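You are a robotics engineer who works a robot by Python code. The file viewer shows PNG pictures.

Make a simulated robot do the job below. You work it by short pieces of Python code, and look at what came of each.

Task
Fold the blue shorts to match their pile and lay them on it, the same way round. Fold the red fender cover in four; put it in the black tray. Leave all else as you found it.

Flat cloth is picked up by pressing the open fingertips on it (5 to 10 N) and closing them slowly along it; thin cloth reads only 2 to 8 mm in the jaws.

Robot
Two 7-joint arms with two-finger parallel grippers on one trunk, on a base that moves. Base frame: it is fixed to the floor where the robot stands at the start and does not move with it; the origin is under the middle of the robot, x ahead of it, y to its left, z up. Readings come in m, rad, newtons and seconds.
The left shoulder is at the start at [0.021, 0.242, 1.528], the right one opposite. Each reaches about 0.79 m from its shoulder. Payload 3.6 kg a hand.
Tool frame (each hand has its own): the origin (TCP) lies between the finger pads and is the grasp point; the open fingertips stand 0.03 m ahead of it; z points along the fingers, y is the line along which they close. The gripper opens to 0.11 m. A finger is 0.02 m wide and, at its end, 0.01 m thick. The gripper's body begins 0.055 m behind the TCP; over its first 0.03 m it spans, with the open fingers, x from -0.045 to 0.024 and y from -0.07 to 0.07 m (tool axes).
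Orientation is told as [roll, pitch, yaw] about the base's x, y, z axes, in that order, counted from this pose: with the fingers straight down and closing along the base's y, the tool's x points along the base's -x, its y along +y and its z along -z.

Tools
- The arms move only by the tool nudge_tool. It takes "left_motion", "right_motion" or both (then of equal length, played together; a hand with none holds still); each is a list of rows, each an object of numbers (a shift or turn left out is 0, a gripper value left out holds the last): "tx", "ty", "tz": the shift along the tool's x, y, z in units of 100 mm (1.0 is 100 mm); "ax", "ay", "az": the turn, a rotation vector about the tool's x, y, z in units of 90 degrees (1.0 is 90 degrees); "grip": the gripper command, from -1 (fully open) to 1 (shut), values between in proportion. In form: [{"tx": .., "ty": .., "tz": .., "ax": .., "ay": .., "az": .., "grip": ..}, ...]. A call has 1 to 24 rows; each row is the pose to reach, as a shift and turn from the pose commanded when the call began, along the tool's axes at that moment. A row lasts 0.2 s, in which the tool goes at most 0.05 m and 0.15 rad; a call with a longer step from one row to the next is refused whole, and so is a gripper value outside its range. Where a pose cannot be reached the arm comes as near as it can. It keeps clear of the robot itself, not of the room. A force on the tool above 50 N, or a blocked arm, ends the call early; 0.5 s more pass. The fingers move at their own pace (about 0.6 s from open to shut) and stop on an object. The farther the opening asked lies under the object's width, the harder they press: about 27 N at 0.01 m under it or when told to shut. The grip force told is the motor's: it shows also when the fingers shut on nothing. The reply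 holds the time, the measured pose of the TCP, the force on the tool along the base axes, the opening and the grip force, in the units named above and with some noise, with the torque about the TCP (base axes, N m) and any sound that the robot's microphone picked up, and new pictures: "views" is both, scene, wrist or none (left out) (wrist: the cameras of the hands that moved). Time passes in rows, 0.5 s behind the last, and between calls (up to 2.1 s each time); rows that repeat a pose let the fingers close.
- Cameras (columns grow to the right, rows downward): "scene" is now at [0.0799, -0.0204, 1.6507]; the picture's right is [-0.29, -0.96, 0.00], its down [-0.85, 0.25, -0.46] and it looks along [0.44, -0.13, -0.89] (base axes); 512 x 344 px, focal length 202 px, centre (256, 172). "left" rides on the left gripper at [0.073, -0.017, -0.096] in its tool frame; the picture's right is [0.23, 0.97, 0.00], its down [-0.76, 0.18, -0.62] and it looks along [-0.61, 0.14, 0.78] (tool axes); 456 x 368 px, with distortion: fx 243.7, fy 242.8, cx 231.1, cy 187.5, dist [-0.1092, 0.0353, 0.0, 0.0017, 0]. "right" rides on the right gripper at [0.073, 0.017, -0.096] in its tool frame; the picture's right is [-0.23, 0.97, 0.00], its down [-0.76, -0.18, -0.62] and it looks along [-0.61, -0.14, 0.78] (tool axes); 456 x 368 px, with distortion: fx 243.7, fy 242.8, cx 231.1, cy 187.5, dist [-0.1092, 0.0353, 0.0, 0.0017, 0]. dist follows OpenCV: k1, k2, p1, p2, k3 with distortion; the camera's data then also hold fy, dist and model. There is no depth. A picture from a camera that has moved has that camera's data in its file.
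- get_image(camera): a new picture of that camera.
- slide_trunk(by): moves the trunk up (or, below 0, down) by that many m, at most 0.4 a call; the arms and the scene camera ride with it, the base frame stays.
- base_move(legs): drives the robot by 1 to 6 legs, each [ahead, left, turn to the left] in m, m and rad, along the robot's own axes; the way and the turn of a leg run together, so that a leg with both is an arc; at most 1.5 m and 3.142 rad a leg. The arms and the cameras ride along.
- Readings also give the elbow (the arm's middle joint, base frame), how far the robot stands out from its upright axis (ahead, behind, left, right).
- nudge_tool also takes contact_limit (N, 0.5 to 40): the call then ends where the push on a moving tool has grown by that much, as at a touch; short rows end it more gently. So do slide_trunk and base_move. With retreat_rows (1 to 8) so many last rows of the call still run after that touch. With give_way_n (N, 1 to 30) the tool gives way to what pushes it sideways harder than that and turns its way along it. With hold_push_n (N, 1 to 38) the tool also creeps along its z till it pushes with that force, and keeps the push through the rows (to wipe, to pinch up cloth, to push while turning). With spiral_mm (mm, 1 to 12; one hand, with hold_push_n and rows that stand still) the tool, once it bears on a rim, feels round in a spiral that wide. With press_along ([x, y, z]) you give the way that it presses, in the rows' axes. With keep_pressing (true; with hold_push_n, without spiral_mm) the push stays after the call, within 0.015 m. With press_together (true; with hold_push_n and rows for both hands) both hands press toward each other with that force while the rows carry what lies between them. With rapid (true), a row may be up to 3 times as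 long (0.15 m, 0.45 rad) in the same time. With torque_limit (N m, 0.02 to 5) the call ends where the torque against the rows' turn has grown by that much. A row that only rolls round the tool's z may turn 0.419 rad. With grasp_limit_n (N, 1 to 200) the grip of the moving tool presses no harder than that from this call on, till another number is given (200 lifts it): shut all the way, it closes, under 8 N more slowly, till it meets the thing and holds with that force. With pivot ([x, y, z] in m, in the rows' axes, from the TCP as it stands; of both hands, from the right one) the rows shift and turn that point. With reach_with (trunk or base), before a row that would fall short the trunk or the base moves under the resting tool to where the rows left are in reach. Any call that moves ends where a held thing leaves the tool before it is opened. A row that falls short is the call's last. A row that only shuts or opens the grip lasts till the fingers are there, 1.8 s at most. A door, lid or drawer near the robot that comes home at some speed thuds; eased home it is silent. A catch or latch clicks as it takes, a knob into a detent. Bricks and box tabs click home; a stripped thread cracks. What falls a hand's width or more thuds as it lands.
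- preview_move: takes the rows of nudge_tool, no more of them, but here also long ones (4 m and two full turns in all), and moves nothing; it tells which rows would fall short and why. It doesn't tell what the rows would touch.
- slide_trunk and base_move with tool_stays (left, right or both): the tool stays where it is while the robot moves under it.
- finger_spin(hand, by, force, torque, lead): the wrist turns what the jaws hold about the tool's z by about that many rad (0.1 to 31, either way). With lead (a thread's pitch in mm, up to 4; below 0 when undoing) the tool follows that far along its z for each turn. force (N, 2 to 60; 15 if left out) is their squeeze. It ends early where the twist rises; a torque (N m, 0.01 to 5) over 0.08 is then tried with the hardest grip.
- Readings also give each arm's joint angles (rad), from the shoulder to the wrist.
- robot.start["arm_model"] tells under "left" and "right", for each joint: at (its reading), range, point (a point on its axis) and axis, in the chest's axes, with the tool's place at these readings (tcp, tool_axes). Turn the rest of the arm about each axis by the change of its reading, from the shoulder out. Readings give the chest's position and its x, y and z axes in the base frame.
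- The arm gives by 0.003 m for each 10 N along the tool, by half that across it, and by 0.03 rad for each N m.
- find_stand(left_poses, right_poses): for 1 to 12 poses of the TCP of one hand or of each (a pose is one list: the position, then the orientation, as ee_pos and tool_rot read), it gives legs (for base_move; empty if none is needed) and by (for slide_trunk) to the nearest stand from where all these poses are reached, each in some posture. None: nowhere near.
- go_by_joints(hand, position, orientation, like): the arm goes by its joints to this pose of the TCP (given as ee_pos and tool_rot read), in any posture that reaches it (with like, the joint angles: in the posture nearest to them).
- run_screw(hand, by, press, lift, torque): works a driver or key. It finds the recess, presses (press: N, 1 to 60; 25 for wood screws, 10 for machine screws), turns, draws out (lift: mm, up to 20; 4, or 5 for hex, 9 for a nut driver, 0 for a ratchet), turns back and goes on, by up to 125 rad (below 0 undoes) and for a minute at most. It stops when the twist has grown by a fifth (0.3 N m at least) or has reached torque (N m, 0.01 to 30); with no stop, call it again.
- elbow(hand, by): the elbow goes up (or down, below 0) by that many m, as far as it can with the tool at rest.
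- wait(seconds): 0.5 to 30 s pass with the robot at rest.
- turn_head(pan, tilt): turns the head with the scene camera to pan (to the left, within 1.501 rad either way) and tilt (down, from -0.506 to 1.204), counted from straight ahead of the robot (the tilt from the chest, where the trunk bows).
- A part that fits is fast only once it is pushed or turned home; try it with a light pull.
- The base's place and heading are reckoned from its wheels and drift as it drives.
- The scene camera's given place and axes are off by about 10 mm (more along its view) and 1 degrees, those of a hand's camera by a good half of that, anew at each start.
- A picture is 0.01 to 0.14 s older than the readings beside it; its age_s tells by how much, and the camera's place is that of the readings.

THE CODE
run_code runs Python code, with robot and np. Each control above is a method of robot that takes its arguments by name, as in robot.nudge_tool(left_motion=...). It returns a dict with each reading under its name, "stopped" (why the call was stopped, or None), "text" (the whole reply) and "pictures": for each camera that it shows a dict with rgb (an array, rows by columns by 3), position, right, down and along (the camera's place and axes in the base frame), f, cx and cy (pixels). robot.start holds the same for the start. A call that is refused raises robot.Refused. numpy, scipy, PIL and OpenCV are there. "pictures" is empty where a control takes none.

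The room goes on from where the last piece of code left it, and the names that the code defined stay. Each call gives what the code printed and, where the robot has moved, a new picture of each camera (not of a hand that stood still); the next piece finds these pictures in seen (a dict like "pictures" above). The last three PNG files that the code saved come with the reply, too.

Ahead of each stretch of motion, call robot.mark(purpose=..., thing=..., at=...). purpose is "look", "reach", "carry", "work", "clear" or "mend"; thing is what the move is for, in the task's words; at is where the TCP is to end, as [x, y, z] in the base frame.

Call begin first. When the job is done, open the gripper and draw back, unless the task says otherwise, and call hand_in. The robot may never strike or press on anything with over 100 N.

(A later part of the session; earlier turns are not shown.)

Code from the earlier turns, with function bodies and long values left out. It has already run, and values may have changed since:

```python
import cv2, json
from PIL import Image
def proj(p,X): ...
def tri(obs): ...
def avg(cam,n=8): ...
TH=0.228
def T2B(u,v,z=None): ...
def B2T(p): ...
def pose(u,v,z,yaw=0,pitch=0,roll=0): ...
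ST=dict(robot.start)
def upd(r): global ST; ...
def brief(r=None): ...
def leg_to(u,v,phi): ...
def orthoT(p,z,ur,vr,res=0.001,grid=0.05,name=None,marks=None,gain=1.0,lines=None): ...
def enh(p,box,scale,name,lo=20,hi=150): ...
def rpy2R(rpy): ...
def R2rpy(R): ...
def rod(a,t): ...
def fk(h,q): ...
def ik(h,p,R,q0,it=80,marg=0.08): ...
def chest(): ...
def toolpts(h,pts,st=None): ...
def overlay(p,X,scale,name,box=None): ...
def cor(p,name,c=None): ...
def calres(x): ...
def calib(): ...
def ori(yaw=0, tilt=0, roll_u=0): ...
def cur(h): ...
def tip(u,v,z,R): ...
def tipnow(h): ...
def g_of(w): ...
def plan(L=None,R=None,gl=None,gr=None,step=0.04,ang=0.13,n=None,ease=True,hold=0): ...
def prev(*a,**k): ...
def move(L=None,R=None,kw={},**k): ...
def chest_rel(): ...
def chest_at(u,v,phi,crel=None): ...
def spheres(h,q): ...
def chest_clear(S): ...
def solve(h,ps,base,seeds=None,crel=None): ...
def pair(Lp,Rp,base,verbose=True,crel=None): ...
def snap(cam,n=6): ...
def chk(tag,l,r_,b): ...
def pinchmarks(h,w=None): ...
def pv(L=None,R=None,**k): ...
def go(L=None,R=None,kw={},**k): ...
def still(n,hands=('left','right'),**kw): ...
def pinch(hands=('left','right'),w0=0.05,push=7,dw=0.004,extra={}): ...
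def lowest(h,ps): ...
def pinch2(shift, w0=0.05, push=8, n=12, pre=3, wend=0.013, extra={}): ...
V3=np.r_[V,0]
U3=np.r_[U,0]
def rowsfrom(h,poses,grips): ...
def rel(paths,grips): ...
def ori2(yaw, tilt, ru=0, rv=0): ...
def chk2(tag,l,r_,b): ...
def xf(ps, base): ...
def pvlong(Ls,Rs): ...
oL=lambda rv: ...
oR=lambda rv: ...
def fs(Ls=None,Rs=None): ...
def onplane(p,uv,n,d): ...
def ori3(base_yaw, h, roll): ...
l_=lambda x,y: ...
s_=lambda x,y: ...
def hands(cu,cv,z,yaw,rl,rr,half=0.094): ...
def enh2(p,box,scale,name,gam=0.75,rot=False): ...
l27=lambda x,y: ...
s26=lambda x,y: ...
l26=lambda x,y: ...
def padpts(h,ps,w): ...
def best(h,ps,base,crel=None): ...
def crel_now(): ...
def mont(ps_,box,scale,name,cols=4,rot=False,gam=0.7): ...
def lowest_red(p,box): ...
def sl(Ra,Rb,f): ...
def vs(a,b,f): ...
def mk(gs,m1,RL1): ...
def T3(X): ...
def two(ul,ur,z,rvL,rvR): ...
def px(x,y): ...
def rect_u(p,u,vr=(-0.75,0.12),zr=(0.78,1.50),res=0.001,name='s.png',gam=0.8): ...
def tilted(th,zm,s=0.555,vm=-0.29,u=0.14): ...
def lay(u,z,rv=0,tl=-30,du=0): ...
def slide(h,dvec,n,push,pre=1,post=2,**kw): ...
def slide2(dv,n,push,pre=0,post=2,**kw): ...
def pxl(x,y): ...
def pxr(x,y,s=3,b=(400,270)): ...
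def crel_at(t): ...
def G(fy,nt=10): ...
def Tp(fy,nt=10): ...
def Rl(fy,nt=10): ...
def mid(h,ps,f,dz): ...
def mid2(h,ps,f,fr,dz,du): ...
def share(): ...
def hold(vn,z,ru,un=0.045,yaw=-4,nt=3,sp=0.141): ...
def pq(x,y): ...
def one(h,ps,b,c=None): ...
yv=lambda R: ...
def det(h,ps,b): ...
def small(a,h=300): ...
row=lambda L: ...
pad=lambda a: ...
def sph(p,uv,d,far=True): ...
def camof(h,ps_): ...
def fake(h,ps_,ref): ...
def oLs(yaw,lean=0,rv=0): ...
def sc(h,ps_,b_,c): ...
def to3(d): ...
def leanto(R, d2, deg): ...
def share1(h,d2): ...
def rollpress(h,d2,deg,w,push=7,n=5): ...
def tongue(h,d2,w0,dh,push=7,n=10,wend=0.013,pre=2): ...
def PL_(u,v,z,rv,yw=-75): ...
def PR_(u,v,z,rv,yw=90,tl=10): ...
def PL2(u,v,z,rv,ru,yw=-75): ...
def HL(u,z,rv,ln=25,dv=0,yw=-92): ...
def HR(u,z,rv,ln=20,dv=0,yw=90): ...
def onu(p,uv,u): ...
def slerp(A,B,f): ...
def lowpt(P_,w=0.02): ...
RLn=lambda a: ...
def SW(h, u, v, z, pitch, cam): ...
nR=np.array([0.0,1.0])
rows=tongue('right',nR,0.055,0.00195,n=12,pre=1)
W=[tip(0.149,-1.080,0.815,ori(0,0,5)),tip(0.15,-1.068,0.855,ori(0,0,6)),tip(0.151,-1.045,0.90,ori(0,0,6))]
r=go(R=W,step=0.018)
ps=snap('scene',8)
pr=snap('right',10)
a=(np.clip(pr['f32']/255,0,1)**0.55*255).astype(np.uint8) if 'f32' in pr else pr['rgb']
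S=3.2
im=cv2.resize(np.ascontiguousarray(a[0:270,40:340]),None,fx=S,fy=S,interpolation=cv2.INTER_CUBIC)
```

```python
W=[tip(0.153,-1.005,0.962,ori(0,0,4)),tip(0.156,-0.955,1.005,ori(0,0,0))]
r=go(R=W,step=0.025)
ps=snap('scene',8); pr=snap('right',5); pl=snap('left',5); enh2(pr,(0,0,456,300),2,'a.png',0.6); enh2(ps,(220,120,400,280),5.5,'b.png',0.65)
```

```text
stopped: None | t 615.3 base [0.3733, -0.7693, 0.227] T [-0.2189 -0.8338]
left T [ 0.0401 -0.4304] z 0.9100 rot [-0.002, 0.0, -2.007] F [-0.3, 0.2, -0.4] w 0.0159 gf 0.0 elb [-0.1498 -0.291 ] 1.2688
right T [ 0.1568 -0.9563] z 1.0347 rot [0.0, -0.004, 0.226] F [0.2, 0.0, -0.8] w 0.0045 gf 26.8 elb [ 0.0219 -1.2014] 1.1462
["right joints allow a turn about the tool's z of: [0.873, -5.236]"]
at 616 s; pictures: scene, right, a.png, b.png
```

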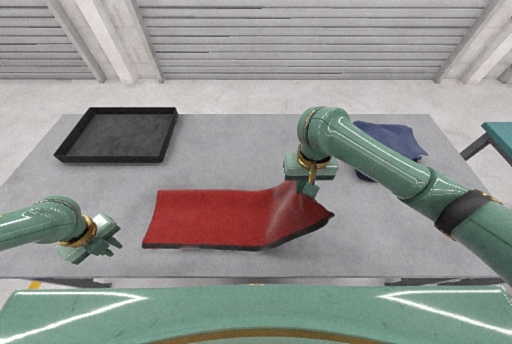

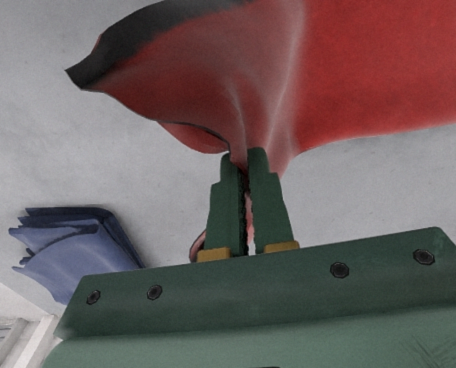

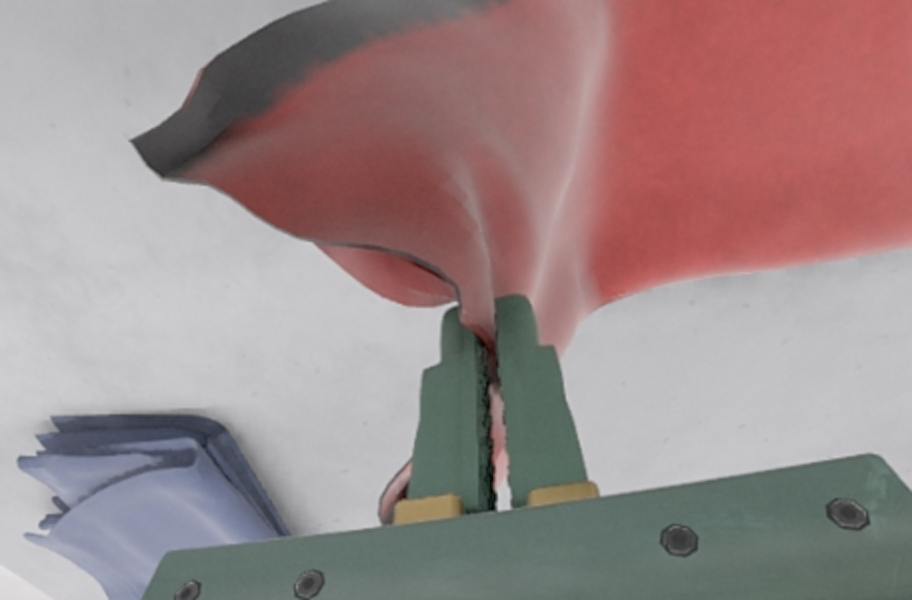

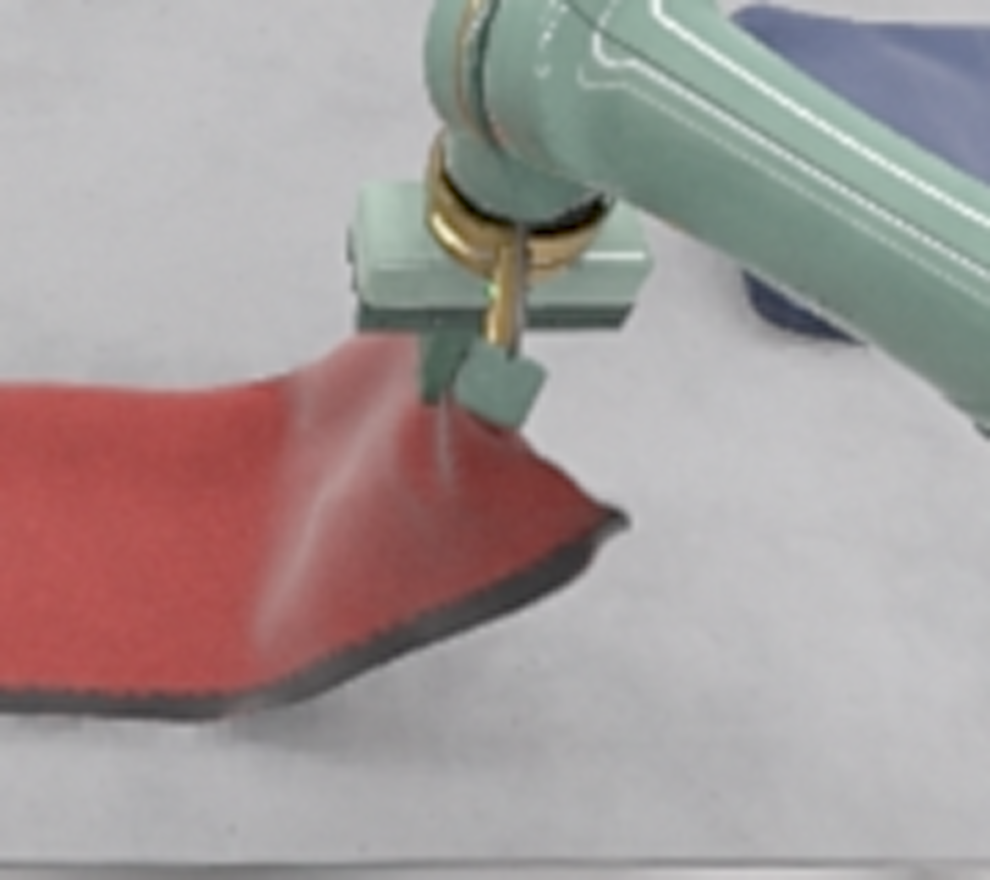

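```python
r=upd(robot.base_move(legs=[leg_to(-0.212,-0.522,0.0)])); brief(r); crl=crel_now()
b=(*B2T(ST['robot x, y, heading'][:2]),np.degrees(ST['robot x, y, heading'][2]-TH)); print(b,np.round(tipnow('left'),3),np.round(tipnow('right'),3))
ps=snap('scene',8); pr=snap('right',5); pl=snap('left',5); enh2(pl,(0,0,456,300),2,'a.png',0.8); enh2(ps,(200,100,420,280),4.5,'b.png',0.65)
orthoT(ps,0.803,(-0.05,0.35),(-0.95,-0.40),res=0.0006,grid=0.05,name='c.png',gain=1.2)
for tr in(-0.18,-0.24):
    print(tr,[((v,z,ru),sc('right',tip(0.173,v,z,ori(0,0,ru)),b,crel_at(tr))) for v,z,ru in((-0.58,0.93,-10),(-0.52,0.815,-15),(-0.52,0.815,-8),(-0.48,0.812,0),(-0.45,0.812,8),(-0.45,0.88,10))])
```

```text
stopped: None | t 619.0 base [0.3109, -0.4724, 0.228] T [-0.2126 -0.5304]
left T [ 0.0454 -0.1249] z 0.9104 rot [-0.002, 0.0, -2.007] F [-0.5, 0.6, -0.2] w 0.0159 gf 0.0 elb [-0.1444  0.0147] 1.2691
right T [ 0.1626 -0.6512] z 1.0345 rot [0.003, -0.003, 0.225] F [0.2, -0.4, -0.5] w 0.0045 gf 27.1 elb [ 0.0273 -0.8947] 1.146
(np.float64(-0.21258506586469958), np.float64(-0.5304471230513923), np.float64(0.0)) [ 0.045 -0.125  0.88 ] [ 0.163 -0.651  1.005]
-0.18 [((-0.58, 0.93, -10), 2.1), ((-0.52, 0.815, -15), 0.9), ((-0.52, 0.815, -8), 1.2), ((-0.48, 0.812, 0), 1.1), ((-0.45, 0.812, 8), 1.1), ((-0.45, 0.88, 10), 1.4)]
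-0.24 [((-0.58, 0.93, -10), 2.2), ((-0.52, 0.815, -15), 1.2), ((-0.52, 0.815, -8), 1.5), ((-0.48, 0.812, 0), 1.4), ((-0.45, 0.812, 8), 1.4), ((-0.45, 0.88, 10), 1.6)]
at 619 s; pictures: scene, right, left, a.png, b.png, c.png
```

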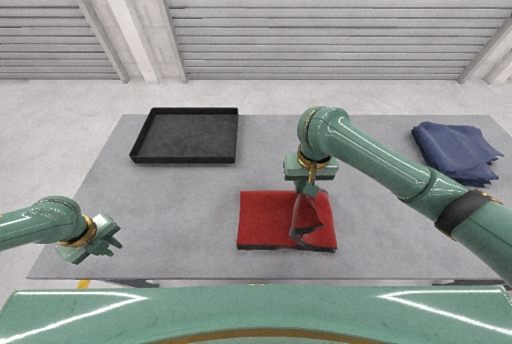

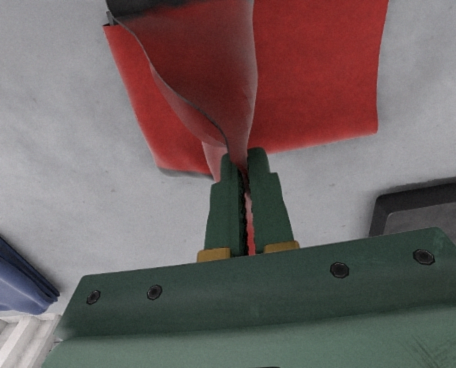

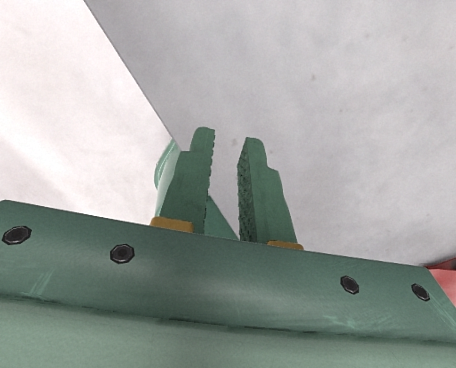

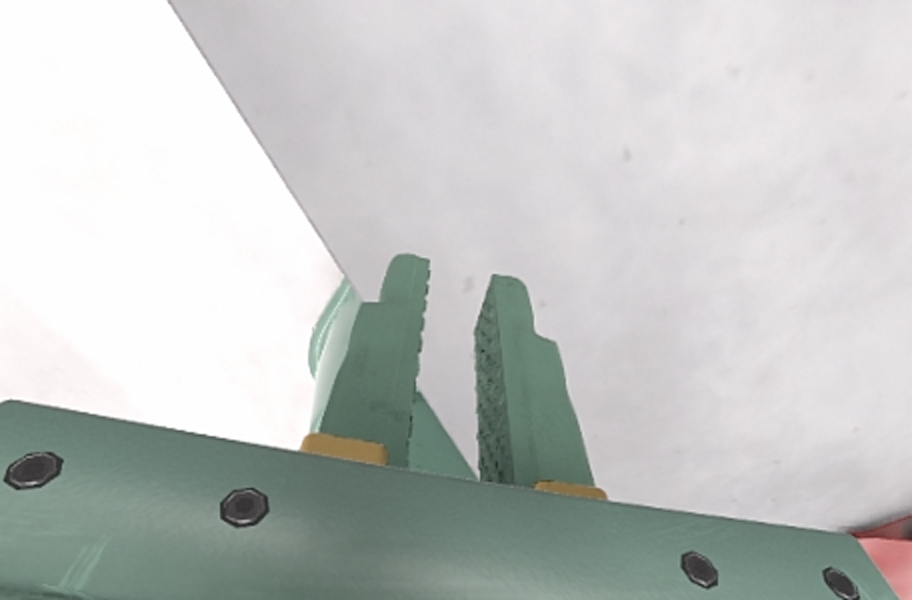

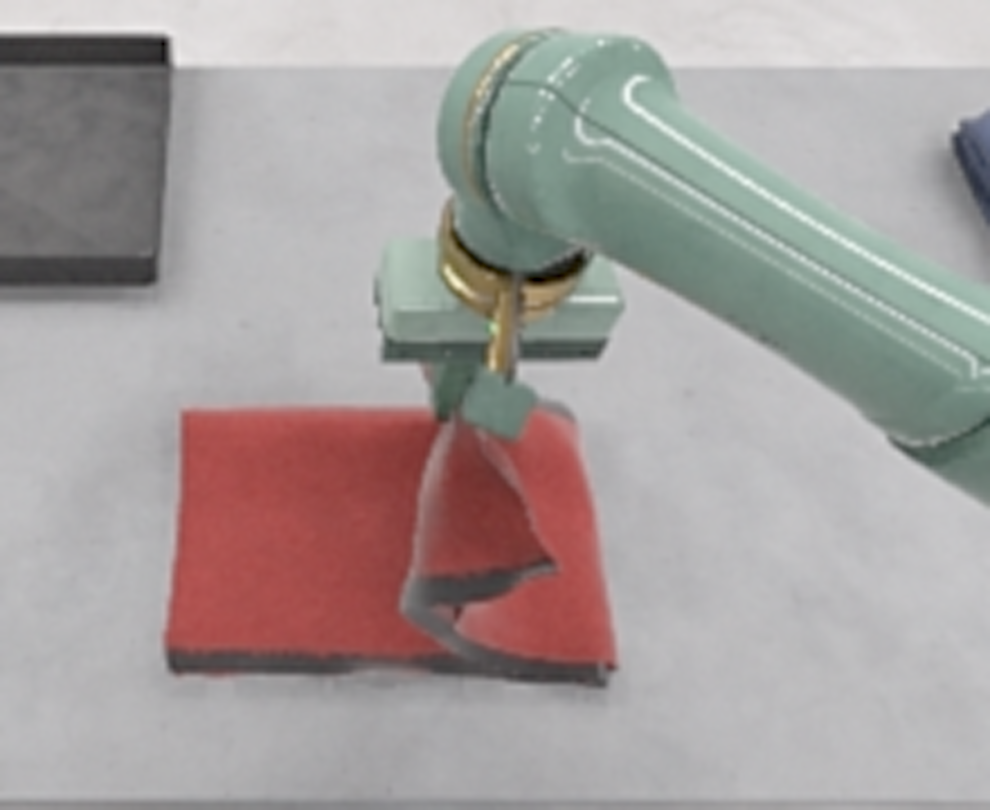

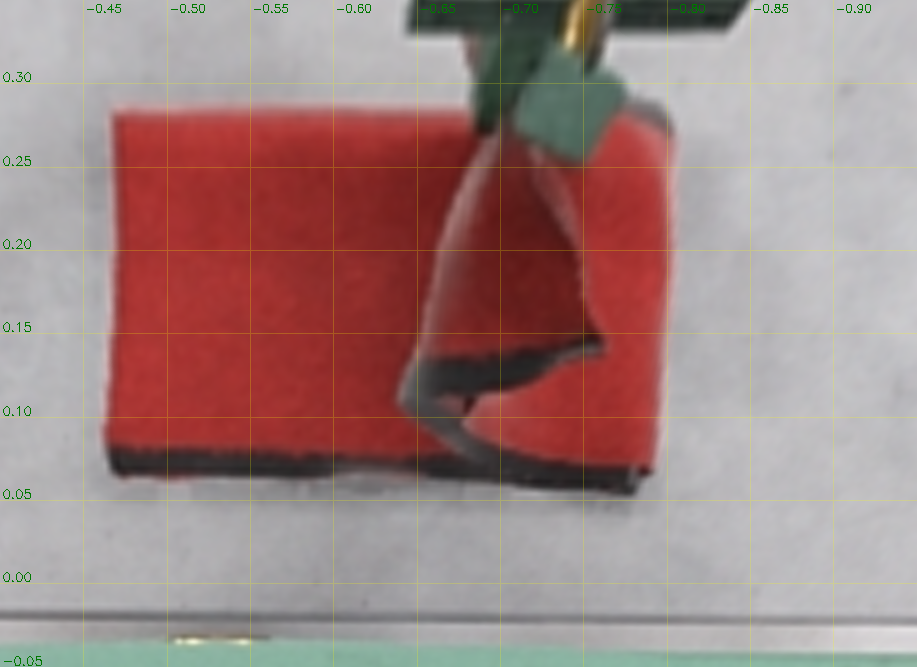

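```python
W=[tip(0.168,-0.595,0.958,ori(0,0,-10)),tip(0.171,-0.55,0.895,ori(0,0,-14)),tip(0.173,-0.524,0.842,ori(0,0,-14))]
print([det('right',w,b) for w in W])
r=go(R=W,step=0.022)
ps=snap('scene',8); pr=snap('right',5); enh2(pr,(0,0,456,300),2,'a.png',0.7); enh2(ps,(200,150,370,280),6,'b.png',0.65)
orthoT(ps,0.806,(-0.05,0.35),(-0.90,-0.40),res=0.0006,grid=0.05,name='c.png',gain=1.2)
```

```text
[(np.float64(0.098), np.float64(0.7), np.float64(0.331)), (np.float64(0.064), np.float64(0.48), np.float64(0.265)), (np.float64(0.039), np.float64(0.33), np.float64(0.212))]
stopped: None | t 622.1 base [0.3109, -0.4723, 0.228] T [-0.2126 -0.5303]
left T [ 0.0454 -0.1243] z 0.9101 rot [-0.002, 0.0, -2.007] F [-0.1, 0.8, -0.1] w 0.0159 gf 0.1 elb [-0.1444  0.0147] 1.2691
right T [ 0.1725 -0.5158] z 0.8713 rot [-0.239, -0.004, 0.227] F [0.7, -0.5, -0.4] w 0.0042 gf 27.0 elb [ 0.0273 -0.7141] 1.1171
["right joints allow a turn about the tool's z of: [1.222, -4.712]"]
at 622 s; pictures: scene, right, a.png, b.png, c.png
```

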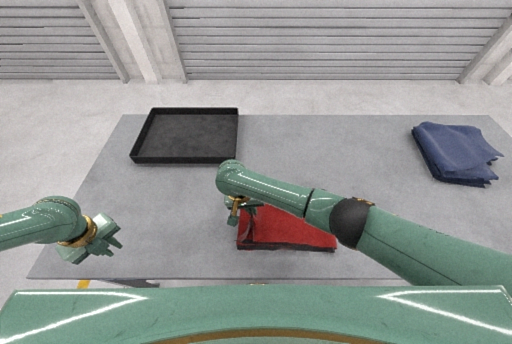

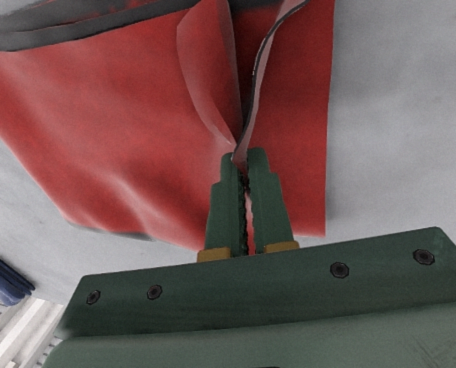

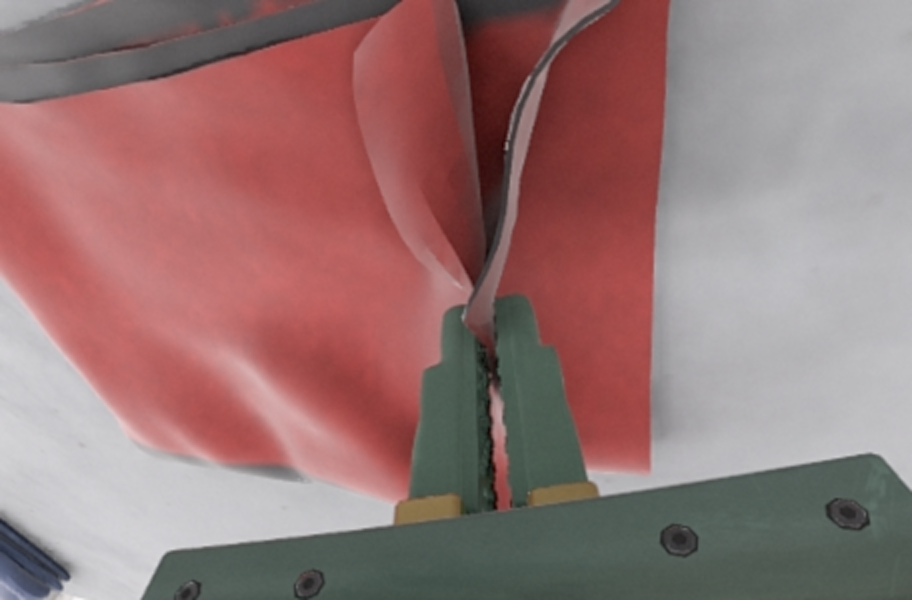

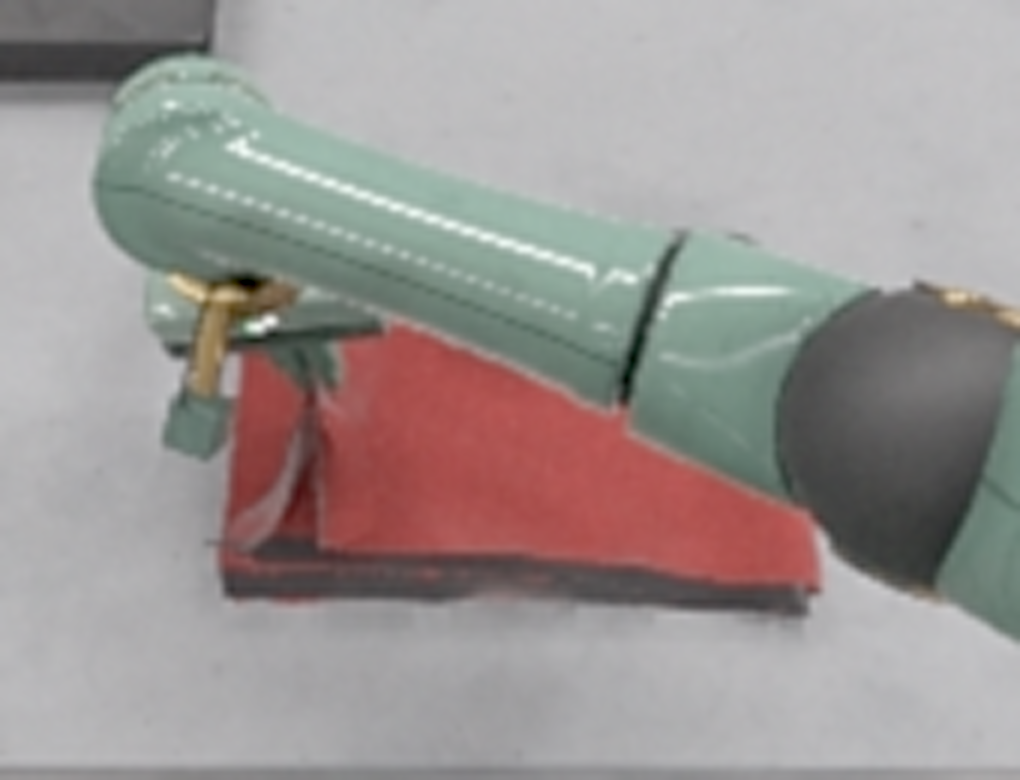

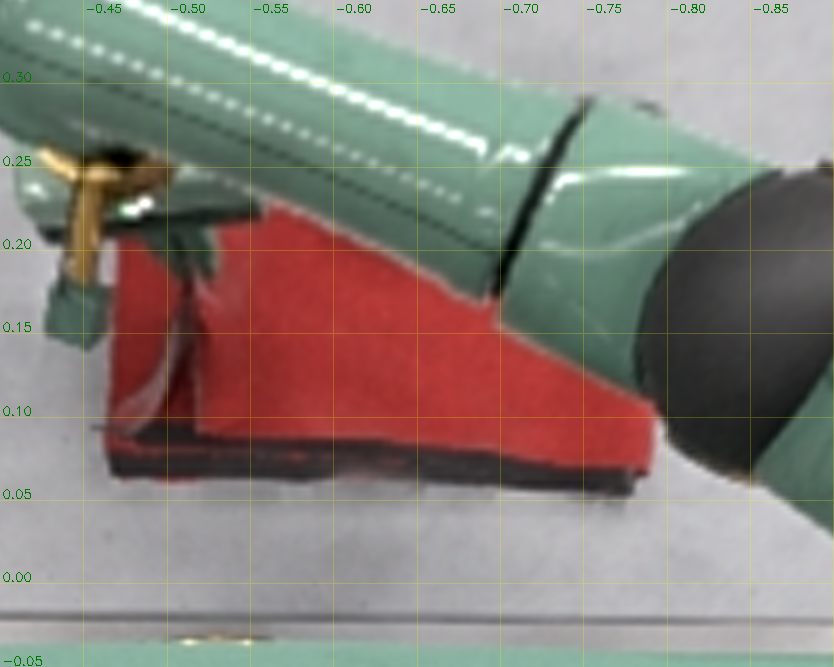

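```python
pr=snap('right',10)
orthoT(pr,0.808,(0.03,0.33),(-0.84,-0.42),res=0.0004,grid=0.02,name='c.png',gain=1.3)
print(np.round(T3(np.array(pr['position'])),3),np.round(tipnow('right'),4))
```

```text
[ 0.092 -0.483  0.962] [ 0.1726 -0.5229  0.8422]
at 622 s; pictures: c.png
```

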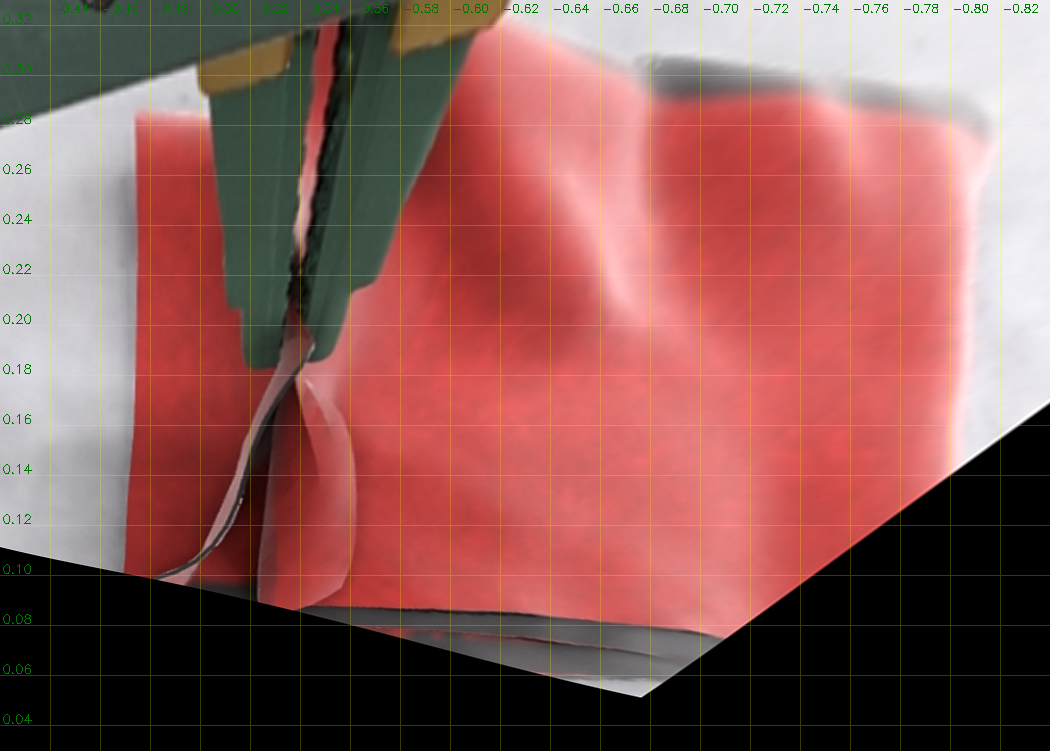

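```python
W=[tip(0.164,-0.517,0.828,ori(0,0,-12)),tip(0.159,-0.513,0.816,ori(0,0,-10))]
print([det('right',w,b) for w in W])
r=go(R=W,step=0.012)
Rs=[tip(0.159,-0.513,0.817,ori(0,0,-10)),tip(0.159,-0.512,0.816,ori(0,0,-8)),tip(0.158,-0.497,0.813,ori(0,0,-4)),tip(0.157,-0.480,0.811,ori(0,0,0)),tip(0.156,-0.462,0.8105,ori(0,0,4)),tip(0.156,-0.447,0.812,ori(0,0,7)),tip(0.156,-0.440,0.835,ori(0,0,9)),tip(0.155,-0.447,0.875,ori(0,0,10)),tip(0.15,-0.47,0.91,ori(0,0,9)),tip(0.145,-0.50,0.93,ori(0,0,6))]
print([sc('right',w,b,crl) for w in Rs])
robot.mark(purpose='clear',thing='red fender cover',at=[float(x) for x in Rs[-1][0]])
r=rel({'right':Rs},[0.02]*len(Rs))
ps=snap('scene',8); pr=snap('right',6); enh2(pr,(0,0,456,300),2,'a.png',0.7); enh2(ps,(200,150,370,280),6,'b.png',0.65)
orthoT(pr,0.808,(0.03,0.33),(-0.84,-0.42),res=0.0004,grid=0.02,name='c.png',gain=1.3)
```

```text
[(np.float64(0.037), np.float64(0.33), np.float64(0.2)), (np.float64(0.037), np.float64(0.34), np.float64(0.189))]
stopped: None | t 623.4 base [0.3109, -0.4723, 0.228] T [-0.2126 -0.5303]
left T [ 0.0455 -0.1245] z 0.9099 rot [-0.002, 0.0, -2.007] F [-0.2, 0.8, -0.2] w 0.0159 gf 0.1 elb [-0.1444  0.0147] 1.2691
right T [ 0.1593 -0.5079] z 0.8455 rot [-0.18, 0.003, 0.227] F [1.0, -0.2, 0.0] w 0.0042 gf 27.2 elb [ 0.0178 -0.715 ] 1.1081
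["right joints allow a turn about the tool's z of: [1.396, -4.712]"]
[1.1, 1.2, 1.2, 1.2, 1.2, 1.1, 1.2, 1.5, 1.8, 2.0]
stopped: None | t 626.0 base [0.3109, -0.4723, 0.228] T [-0.2126 -0.5303]
left T [ 0.0454 -0.1246] z 0.9100 rot [-0.002, 0.0, -2.007] F [-0.4, 0.8, -0.2] w 0.0159 gf 0.0 elb [-0.1444  0.0147] 1.2691
right T [ 0.1447 -0.5029] z 0.9597 rot [0.107, -0.005, 0.227] F [0.5, -0.3, 0.0] w 0.0204 gf 0.1 elb [ 0.0316 -0.7881] 1.114
at 626 s; pictures: scene, right, a.png, b.png, c.png
```

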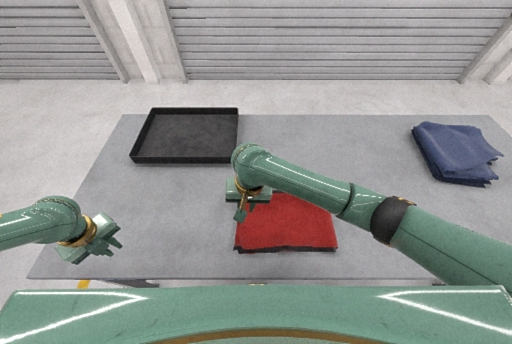

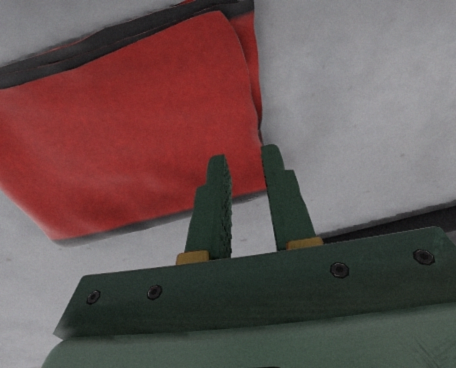

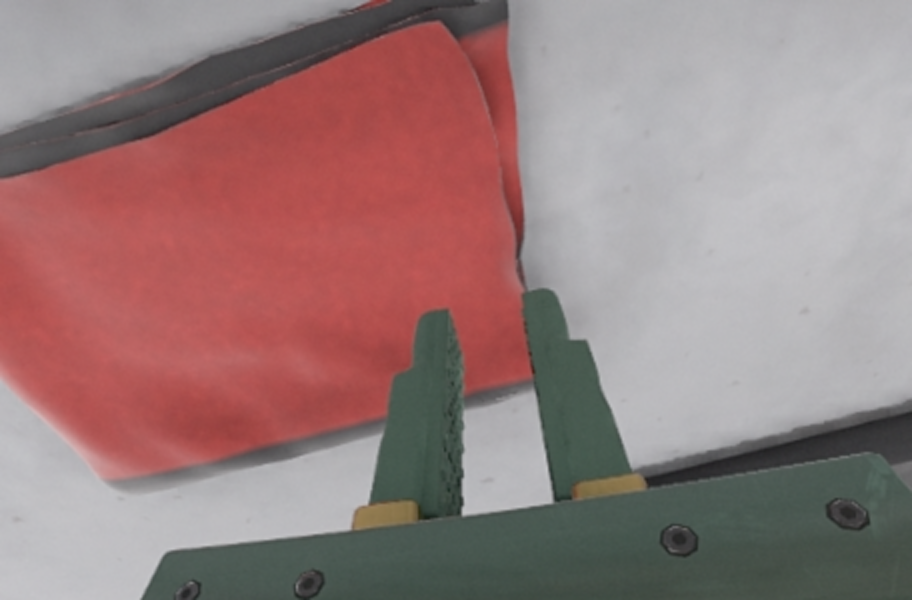

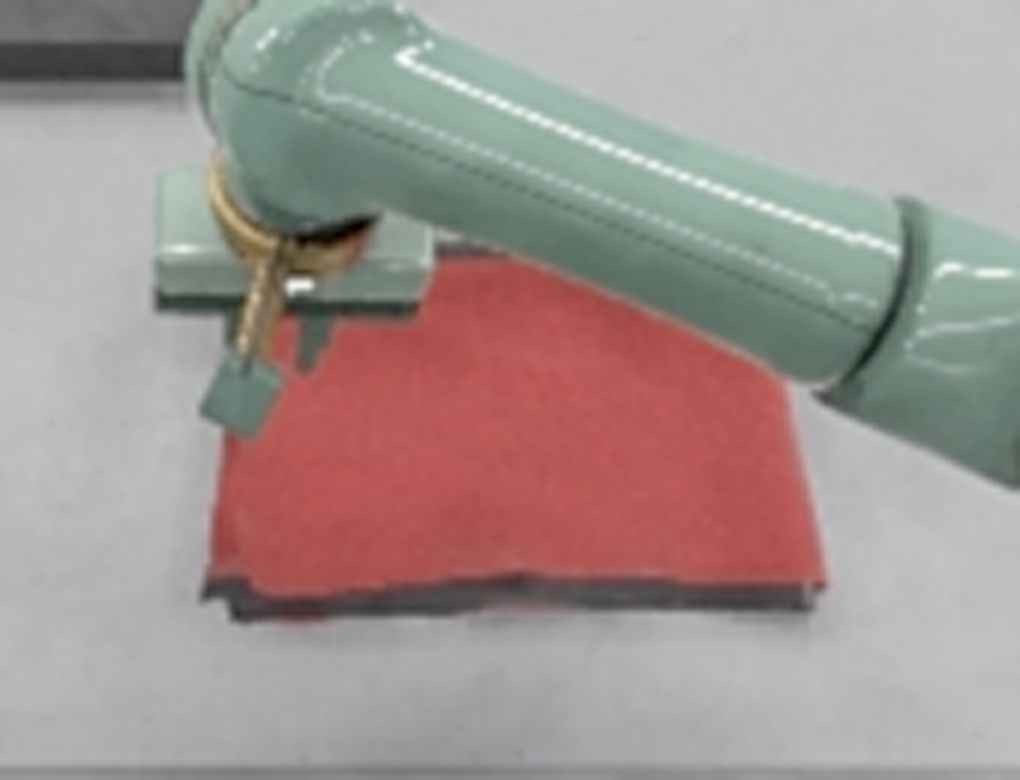

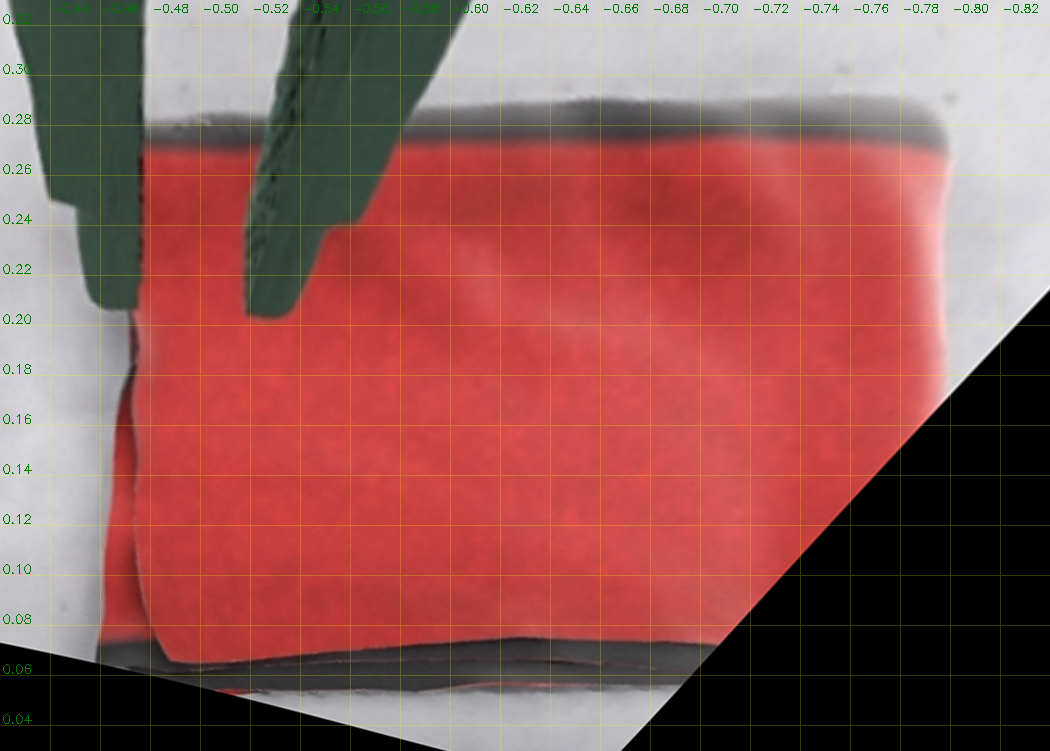

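```python
pc=-0.63
def PP(u,vc,z,pitch,half=0.115): return SW('left',u,vc+half,z,pitch,1),SW('right',u,vc-half,z,pitch,-1)
def ps2(P2,bb,c):
    o=pair(*P2,bb,verbose=False,crel=c); return None if o is None else round(float(o[0]),1)
for tr in(-0.25,-0.29,-0.33):
    c=crel_at(tr)
    for bu in(-0.48,-0.52,-0.56):
        bb=(bu,pc,0)
        print(tr,bu,'press',[ps2(PP(u,pc,0.803,p_),bb,c) for u,p_ in((0.14,60),(0.14,50),(0.015,55))],'sandwich',[ps2(PP(u,pc,z,p_),bb,c) for u,z,p_ in((-0.10,0.80,18),(-0.03,0.785,18),(-0.03,0.806,18),(-0.03,0.80,25))],'lift',[ps2(PP(u,pc,z,p_),bb,c) for u,z,p_ in((0.03,0.95,20),(0.10,1.08,20))])
for tr in(-0.29,-0.35,-0.41):
    c=crel_at(tr); bb=(-0.165,-0.22,0)
    print('tray',tr,[((u,z,p_),ps2(PP(u,-0.22,z,p_),bb,c)) for u,z,p_ in((0.62,1.06,10),(0.62,0.99,15),(0.60,0.98,20),(0.56,0.90,35),(0.51,0.835,50),(0.495,0.815,55),(0.495,0.815,65),(0.46,0.815,70))])
```

```text
-0.25 -0.48 press [2.1, 2.1, 2.3] sandwich [0.4, 0.2, 0.5, 0.8] lift [1.8, 1.6]
-0.25 -0.52 press [1.6, 1.9, 2.3] sandwich [0.4, 0.2, 0.5, 0.8] lift [2.2, 2.2]
-0.25 -0.56 press [None, None, 2.3] sandwich [0.4, 0.2, 0.5, 0.8] lift [2.7, 2.7]
-0.29 -0.48 press [2.4, 2.1, 2.3] sandwich [0.4, 0.2, 0.5, 0.8] lift [1.3, 1.4]
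-0.29 -0.52 press [2.0, 2.1, 2.3] sandwich [0.4, 0.2, 0.5, 0.8] lift [1.7, 1.9]
-0.29 -0.56 press [1.3, 1.8, 2.3] sandwich [0.4, 0.2, 0.5, 0.8] lift [2.2, 2.4]
-0.33 -0.48 press [2.5, 2.1, 1.9] sandwich [0.2, 0.2, 0.5, 0.8] lift [0.9, 1.1]
-0.33 -0.52 press [2.3, 2.1, 2.3] sandwich [0.4, 0.2, 0.5, 0.8] lift [1.3, 1.6]
-0.33 -0.56 press [1.9, 2.1, 2.3] sandwich [0.4, 0.2, 0.5, 0.8] lift [1.8, 2.2]
tray -0.29 [((0.62, 1.06, 10), 2.3), ((0.62, 0.99, 15), 2.1), ((0.6, 0.98, 20), 2.2), ((0.56, 0.9, 35), 2.3), ((0.51, 0.835, 50), 2.3), ((0.495, 0.815, 55), 2.2), ((0.495, 0.815, 65), 2.0), ((0.46, 0.815, 70), 2.2)]
tray -0.35 [((0.62, 1.06, 10), 2.6), ((0.62, 0.99, 15), 2.4), ((0.6, 0.98, 20), 2.6), ((0.56, 0.9, 35), 2.6), ((0.51, 0.835, 50), 2.6), ((0.495, 0.815, 55), 2.5), ((0.495, 0.815, 65), 2.4), ((0.46, 0.815, 70), 2.5)]
tray -0.41 [((0.62, 1.06, 10), 2.7), ((0.62, 0.99, 15), 2.7), ((0.6, 0.98, 20), 2.8), ((0.56, 0.9, 35), 2.8), ((0.51, 0.835, 50), 2.7), ((0.495, 0.815, 55), 2.5), ((0.495, 0.815, 65), 2.7), ((0.46, 0.815, 70), 2.8)]
at 626 s; pictures: none, as the robot has not moved
```

```python
robot.mark(purpose='reach',thing='red fender cover',at=[float(x) for x in PP(0.14,pc,0.805,58)[0][0]])
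r=upd(robot.base_move(legs=[leg_to(-0.52,pc,0.0)])); brief(r); crl=crel_now()
b=(*B2T(ST['robot x, y, heading'][:2]),np.degrees(ST['robot x, y, heading'][2]-TH)); print(b,np.round(tipnow('left'),3),np.round(tipnow('right'),3))
Pa=PP(0.125,pc,0.975,58,0.105)
Ml=mid('left',Pa[0],0.5,0.02); Mr=mid('right',Pa[1],0.5,0.0); Mr=(Mr[0]-0.04*V3,Mr[1]); Ml=(Ml[0]+0.03*V3,Ml[1])
pair(Ml,Mr,b,crel=crl); pair(*Pa,b,crel=crl)
t=pv([Ml,Pa[0]],[Mr,Pa[1]],step=0.045); print(t)
```

```text
stopped: None | t 628.2 base [0.0325, -0.6382, 0.233] T [-0.5213 -0.629 ]
left T [-0.2645 -0.2243] z 0.9096 rot [-0.002, 0.0, -2.004] F [-0.1, 0.7, -0.1] w 0.0159 gf 0.0 elb [-0.4556 -0.0867] 1.2691
right T [-0.1632 -0.6036] z 0.9597 rot [0.103, -0.002, 0.231] F [0.4, -0.2, -0.1] w 0.0204 gf 0.0 elb [-0.277  -0.8888] 1.1142
(np.float64(-0.5212559161408811), np.float64(-0.6290296072449809), np.float64(0.2864788975654119)) [-0.265 -0.224  0.88 ] [-0.163 -0.601  0.93 ]
(np.float64(-0.5212559161408811), np.float64(-0.6290296072449809), np.float64(0.2864788975654119)) score 2.20 arms 0.234 | L cc 0.160 jm 0.66 tz 0.31 [ 0.6  0.9 -0.9  1.9  1.3 -1.6 -0.7] | R cc 0.102 jm 0.74 tz 0.32 [ 1.1  0.3 -1.5  1.5  1.4 -1.7  0.9]
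(np.float64(-0.5212559161408811), np.float64(-0.6290296072449809), np.float64(0.2864788975654119)) score 2.17 arms 0.118 | L cc 0.094 jm 0.65 tz 0.32 [ 1.2  0.3 -1.5  1.1  1.1 -1.2 -0.2] | R cc 0.097 jm 0.67 tz 0.32 [ 1.2  0.3 -1.5  1.1  1.1 -1.2 -0.2]
every row is in reach
at 628 s; pictures: scene, right, left
```

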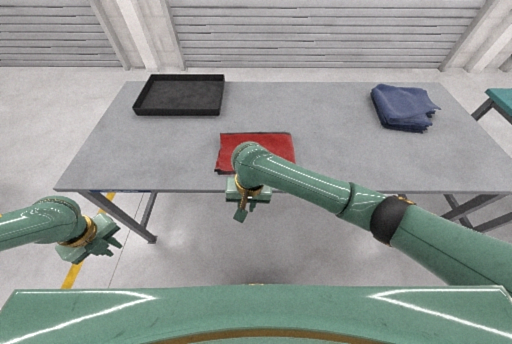

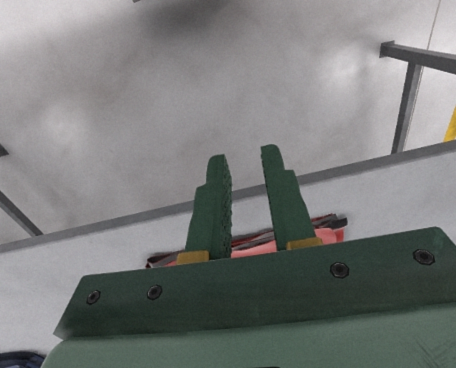

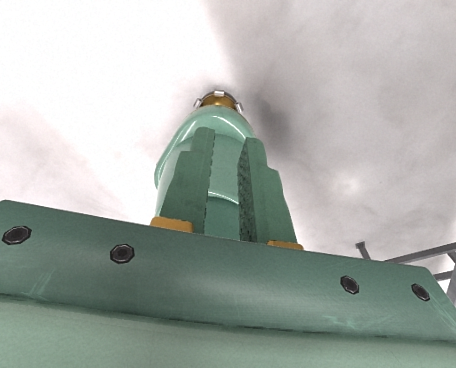

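```python
r=move([Ml,Pa[0]],[Mr,Pa[1]],step=0.045,gl=0.016,gr=0.016)
r=upd(robot.slide_trunk(by=-0.115)); brief(r); crl=crel_now()
print(np.round(tipnow('left'),3),np.round(tipnow('right'),3))
F00={h:np.array(ST[h+'_ft_force']) for h in('left','right')}; M0={h:np.array(ST[h+'_moment']) for h in('left','right')}
ps=snap('scene',10); pl=snap('left',6); pr=snap('right',6)
orthoT(ps,0.803,(-0.08,0.33),(-0.90,-0.38),res=0.0006,grid=0.05,name='c.png',gain=1.2)
orthoT(pl,0.803,(-0.06,0.30),(-0.84,-0.42),res=0.0005,grid=0.02,name='a.png',gain=1.0)
orthoT(pr,0.803,(-0.06,0.30),(-0.84,-0.42),res=0.0005,grid=0.02,name='b.png',gain=1.3)
```

```text
stopped: None | t 631.7 base [0.0324, -0.6383, 0.233] T [-0.5214 -0.6291]
left T [ 0.1083 -0.5248] z 1.0014 rot [0.557, -0.002, -1.34] F [-0.2, 0.9, 1.5] w 0.0159 gf 0.1 elb [-0.2288 -0.358 ] 1.1739
right T [ 0.1079 -0.7359] z 1.0010 rot [-0.562, -0.002, 1.796] F [0.5, -0.1, -1.3] w 0.0162 gf 0.0 elb [-0.2128 -0.9211] 1.2028
["left joints allow a turn about the tool's z of: [2.793, -3.84]", "right joints allow a turn about the tool's z of: [4.014, -2.793]"]
stopped: None | t 633.6 base [0.0323, -0.6383, 0.233] T [-0.5215 -0.6291]
left T [ 0.1081 -0.525 ] z 0.8869 rot [0.558, -0.002, -1.342] F [0.0, 1.1, 1.4] w 0.0159 gf 0.0 elb [-0.2311 -0.3634] 1.0232
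right T [ 0.1073 -0.7353] z 0.8871 rot [-0.559, -0.002, 1.798] F [0.8, 0.0, -1.0] w 0.0162 gf 0.0 elb [-0.2175 -0.919 ] 1.041
[ 0.124 -0.525  0.861] [ 0.123 -0.735  0.862]
at 634 s; pictures: scene, right, left, c.png, a.png, b.png
```

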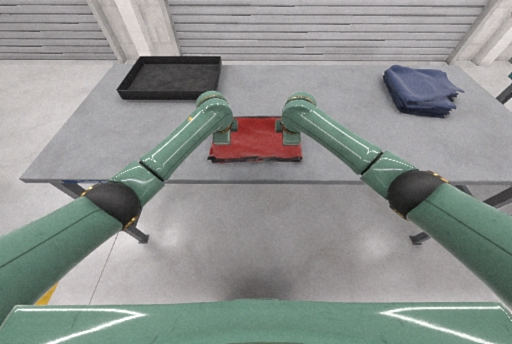

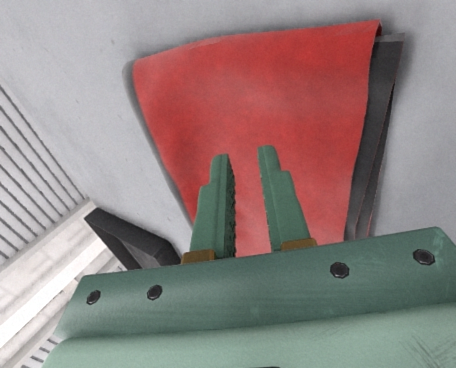

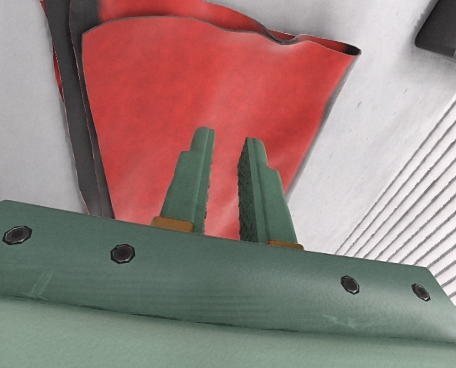

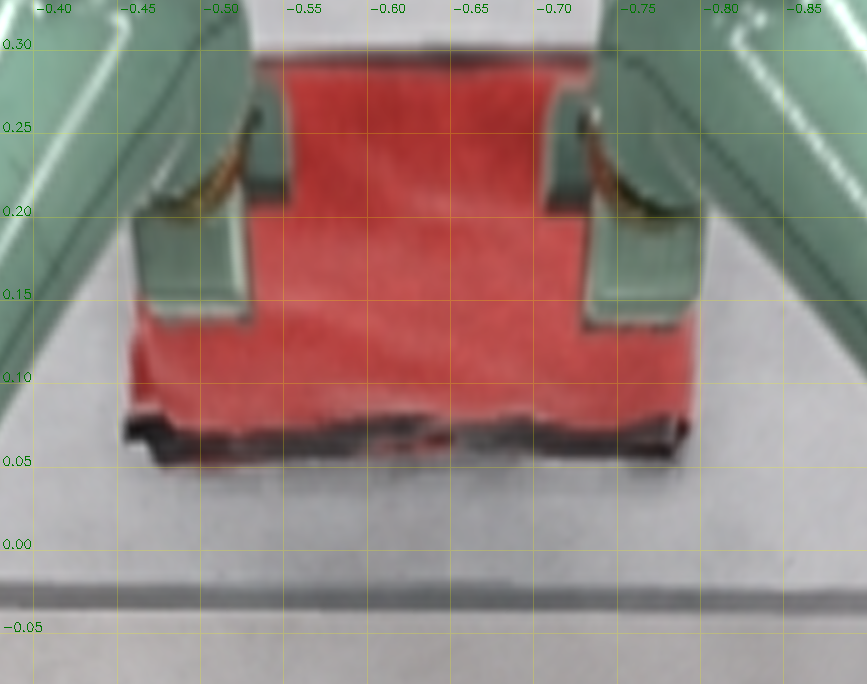

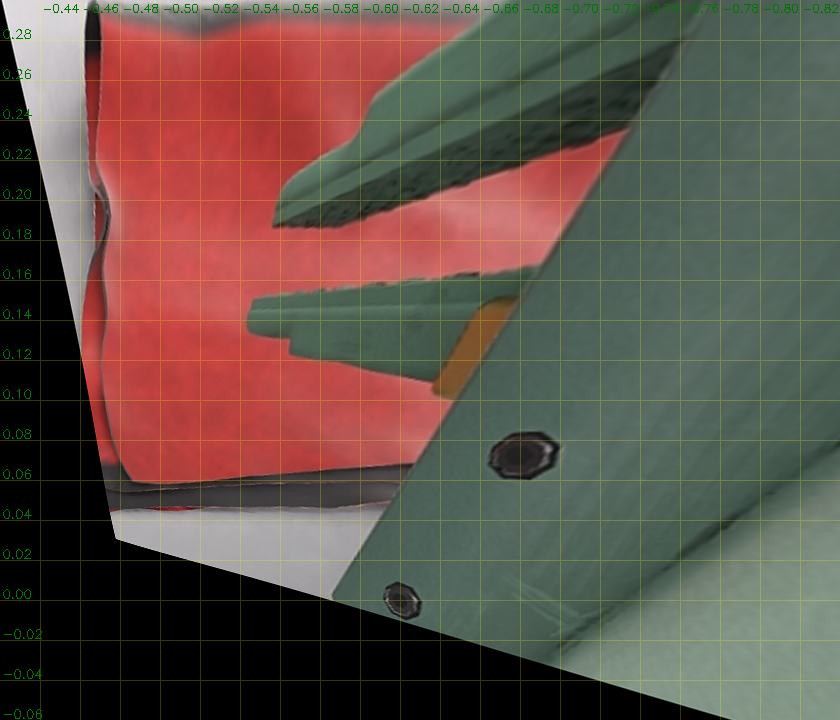

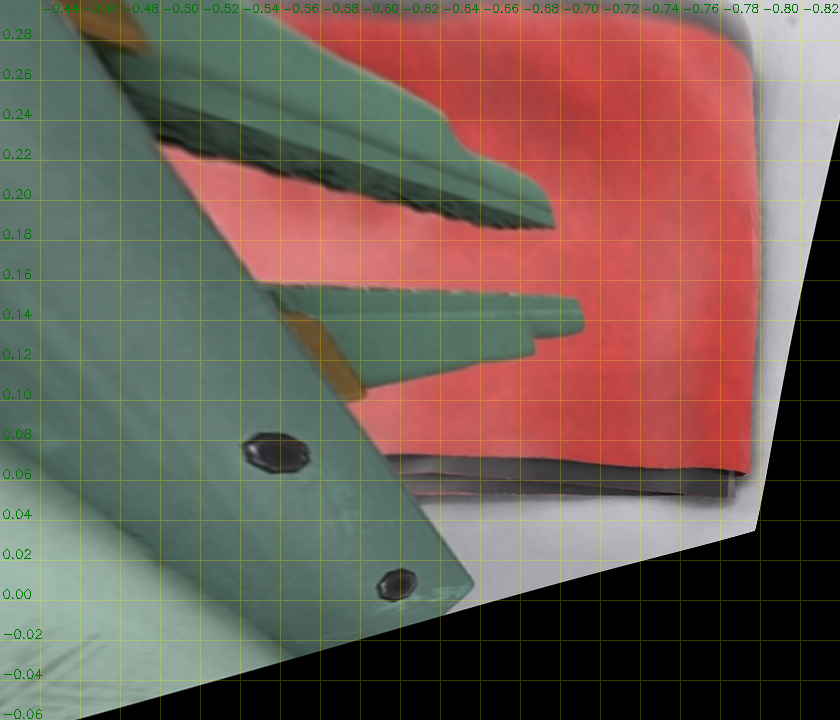

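```python
Pb=PP(0.133,pc,0.82,58,0.105)
robot.mark(purpose='work',thing='red fender cover',at=[float(x) for x in PP(0.014,pc,0.8135,58,0.105)[0][0]])
r=go([Pb[0]],[Pb[1]],step=0.02)
def slideboth(dl,dr,n,push,pre=3,post=1,**kw):
    o={}
    for h,dv in(('left',dl),('right',dr)):
        d=np.array(dv)@cur(h)[1]*10
        rows=[{'tx':0.0}]*pre+[dict(tx=float(d[0]*f),ty=float(d[1]*f),tz=float(d[2]*f)) for f in np.linspace(1/n,1,n)]
        o[h+'_motion']=rows+[dict(rows[-1])]*post
    r=upd(robot.nudge_tool(**o,hold_push_n=push,**kw)); brief(r); return r
r=slideboth(-0.03*U3,-0.03*U3,3,3.5,pre=4,keep_pressing=True)
print(np.round(tipnow('left'),4),np.round(tipnow('right'),4))
ps=snap('scene',8); pl=snap('left',6); pr=snap('right',6)
orthoT(ps,0.803,(-0.08,0.33),(-0.90,-0.38),res=0.0006,grid=0.05,name='c.png',gain=1.2)
Image.fromarray(np.hstack([orthoT(pl,0.803,(-0.04,0.14),(-0.64,-0.46),res=0.0004,grid=0.02),orthoT(pr,0.803,(-0.04,0.14),(-0.82,-0.64),res=0.0004,grid=0.02,gain=1.3)])).save('a.png')
```

```text
stopped: None | t 634.9 base [0.0324, -0.6383, 0.233] T [-0.5214 -0.6291]
left T [ 0.1174 -0.5254] z 0.8450 rot [0.557, -0.002, -1.343] F [0.2, 1.0, 1.2] w 0.0159 gf 0.1 elb [-0.2295 -0.3734] 1.023
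right T [ 0.1172 -0.7357] z 0.8439 rot [-0.556, 0.0, 1.798] F [0.7, 0.3, -1.0] w 0.0162 gf 0.1 elb [-0.2168 -0.9036] 1.0372
["left joints allow a turn about the tool's z of: [2.793, -2.967]", "right joints allow a turn about the tool's z of: [3.665, -2.967]"]
stopped: None | t 637.0 base [0.0324, -0.6383, 0.233] T [-0.5214 -0.6291]
left T [ 0.092  -0.5252] z 0.8374 rot [0.559, 0.0, -1.342] F [-0.3, 0.8, 2.7] w 0.0159 gf 0.0 elb [-0.2473 -0.361 ] 1.0058
right T [ 0.0943 -0.7352] z 0.8384 rot [-0.564, -0.002, 1.796] F [3.1, 0.5, 8.5] w 0.015 gf 0.1 elb [-0.2313 -0.9167] 1.024
[ 0.1079 -0.5251  0.812 ] [ 0.1103 -0.7352  0.813 ]
at 637 s; pictures: scene, right, left, c.png, a.png
```

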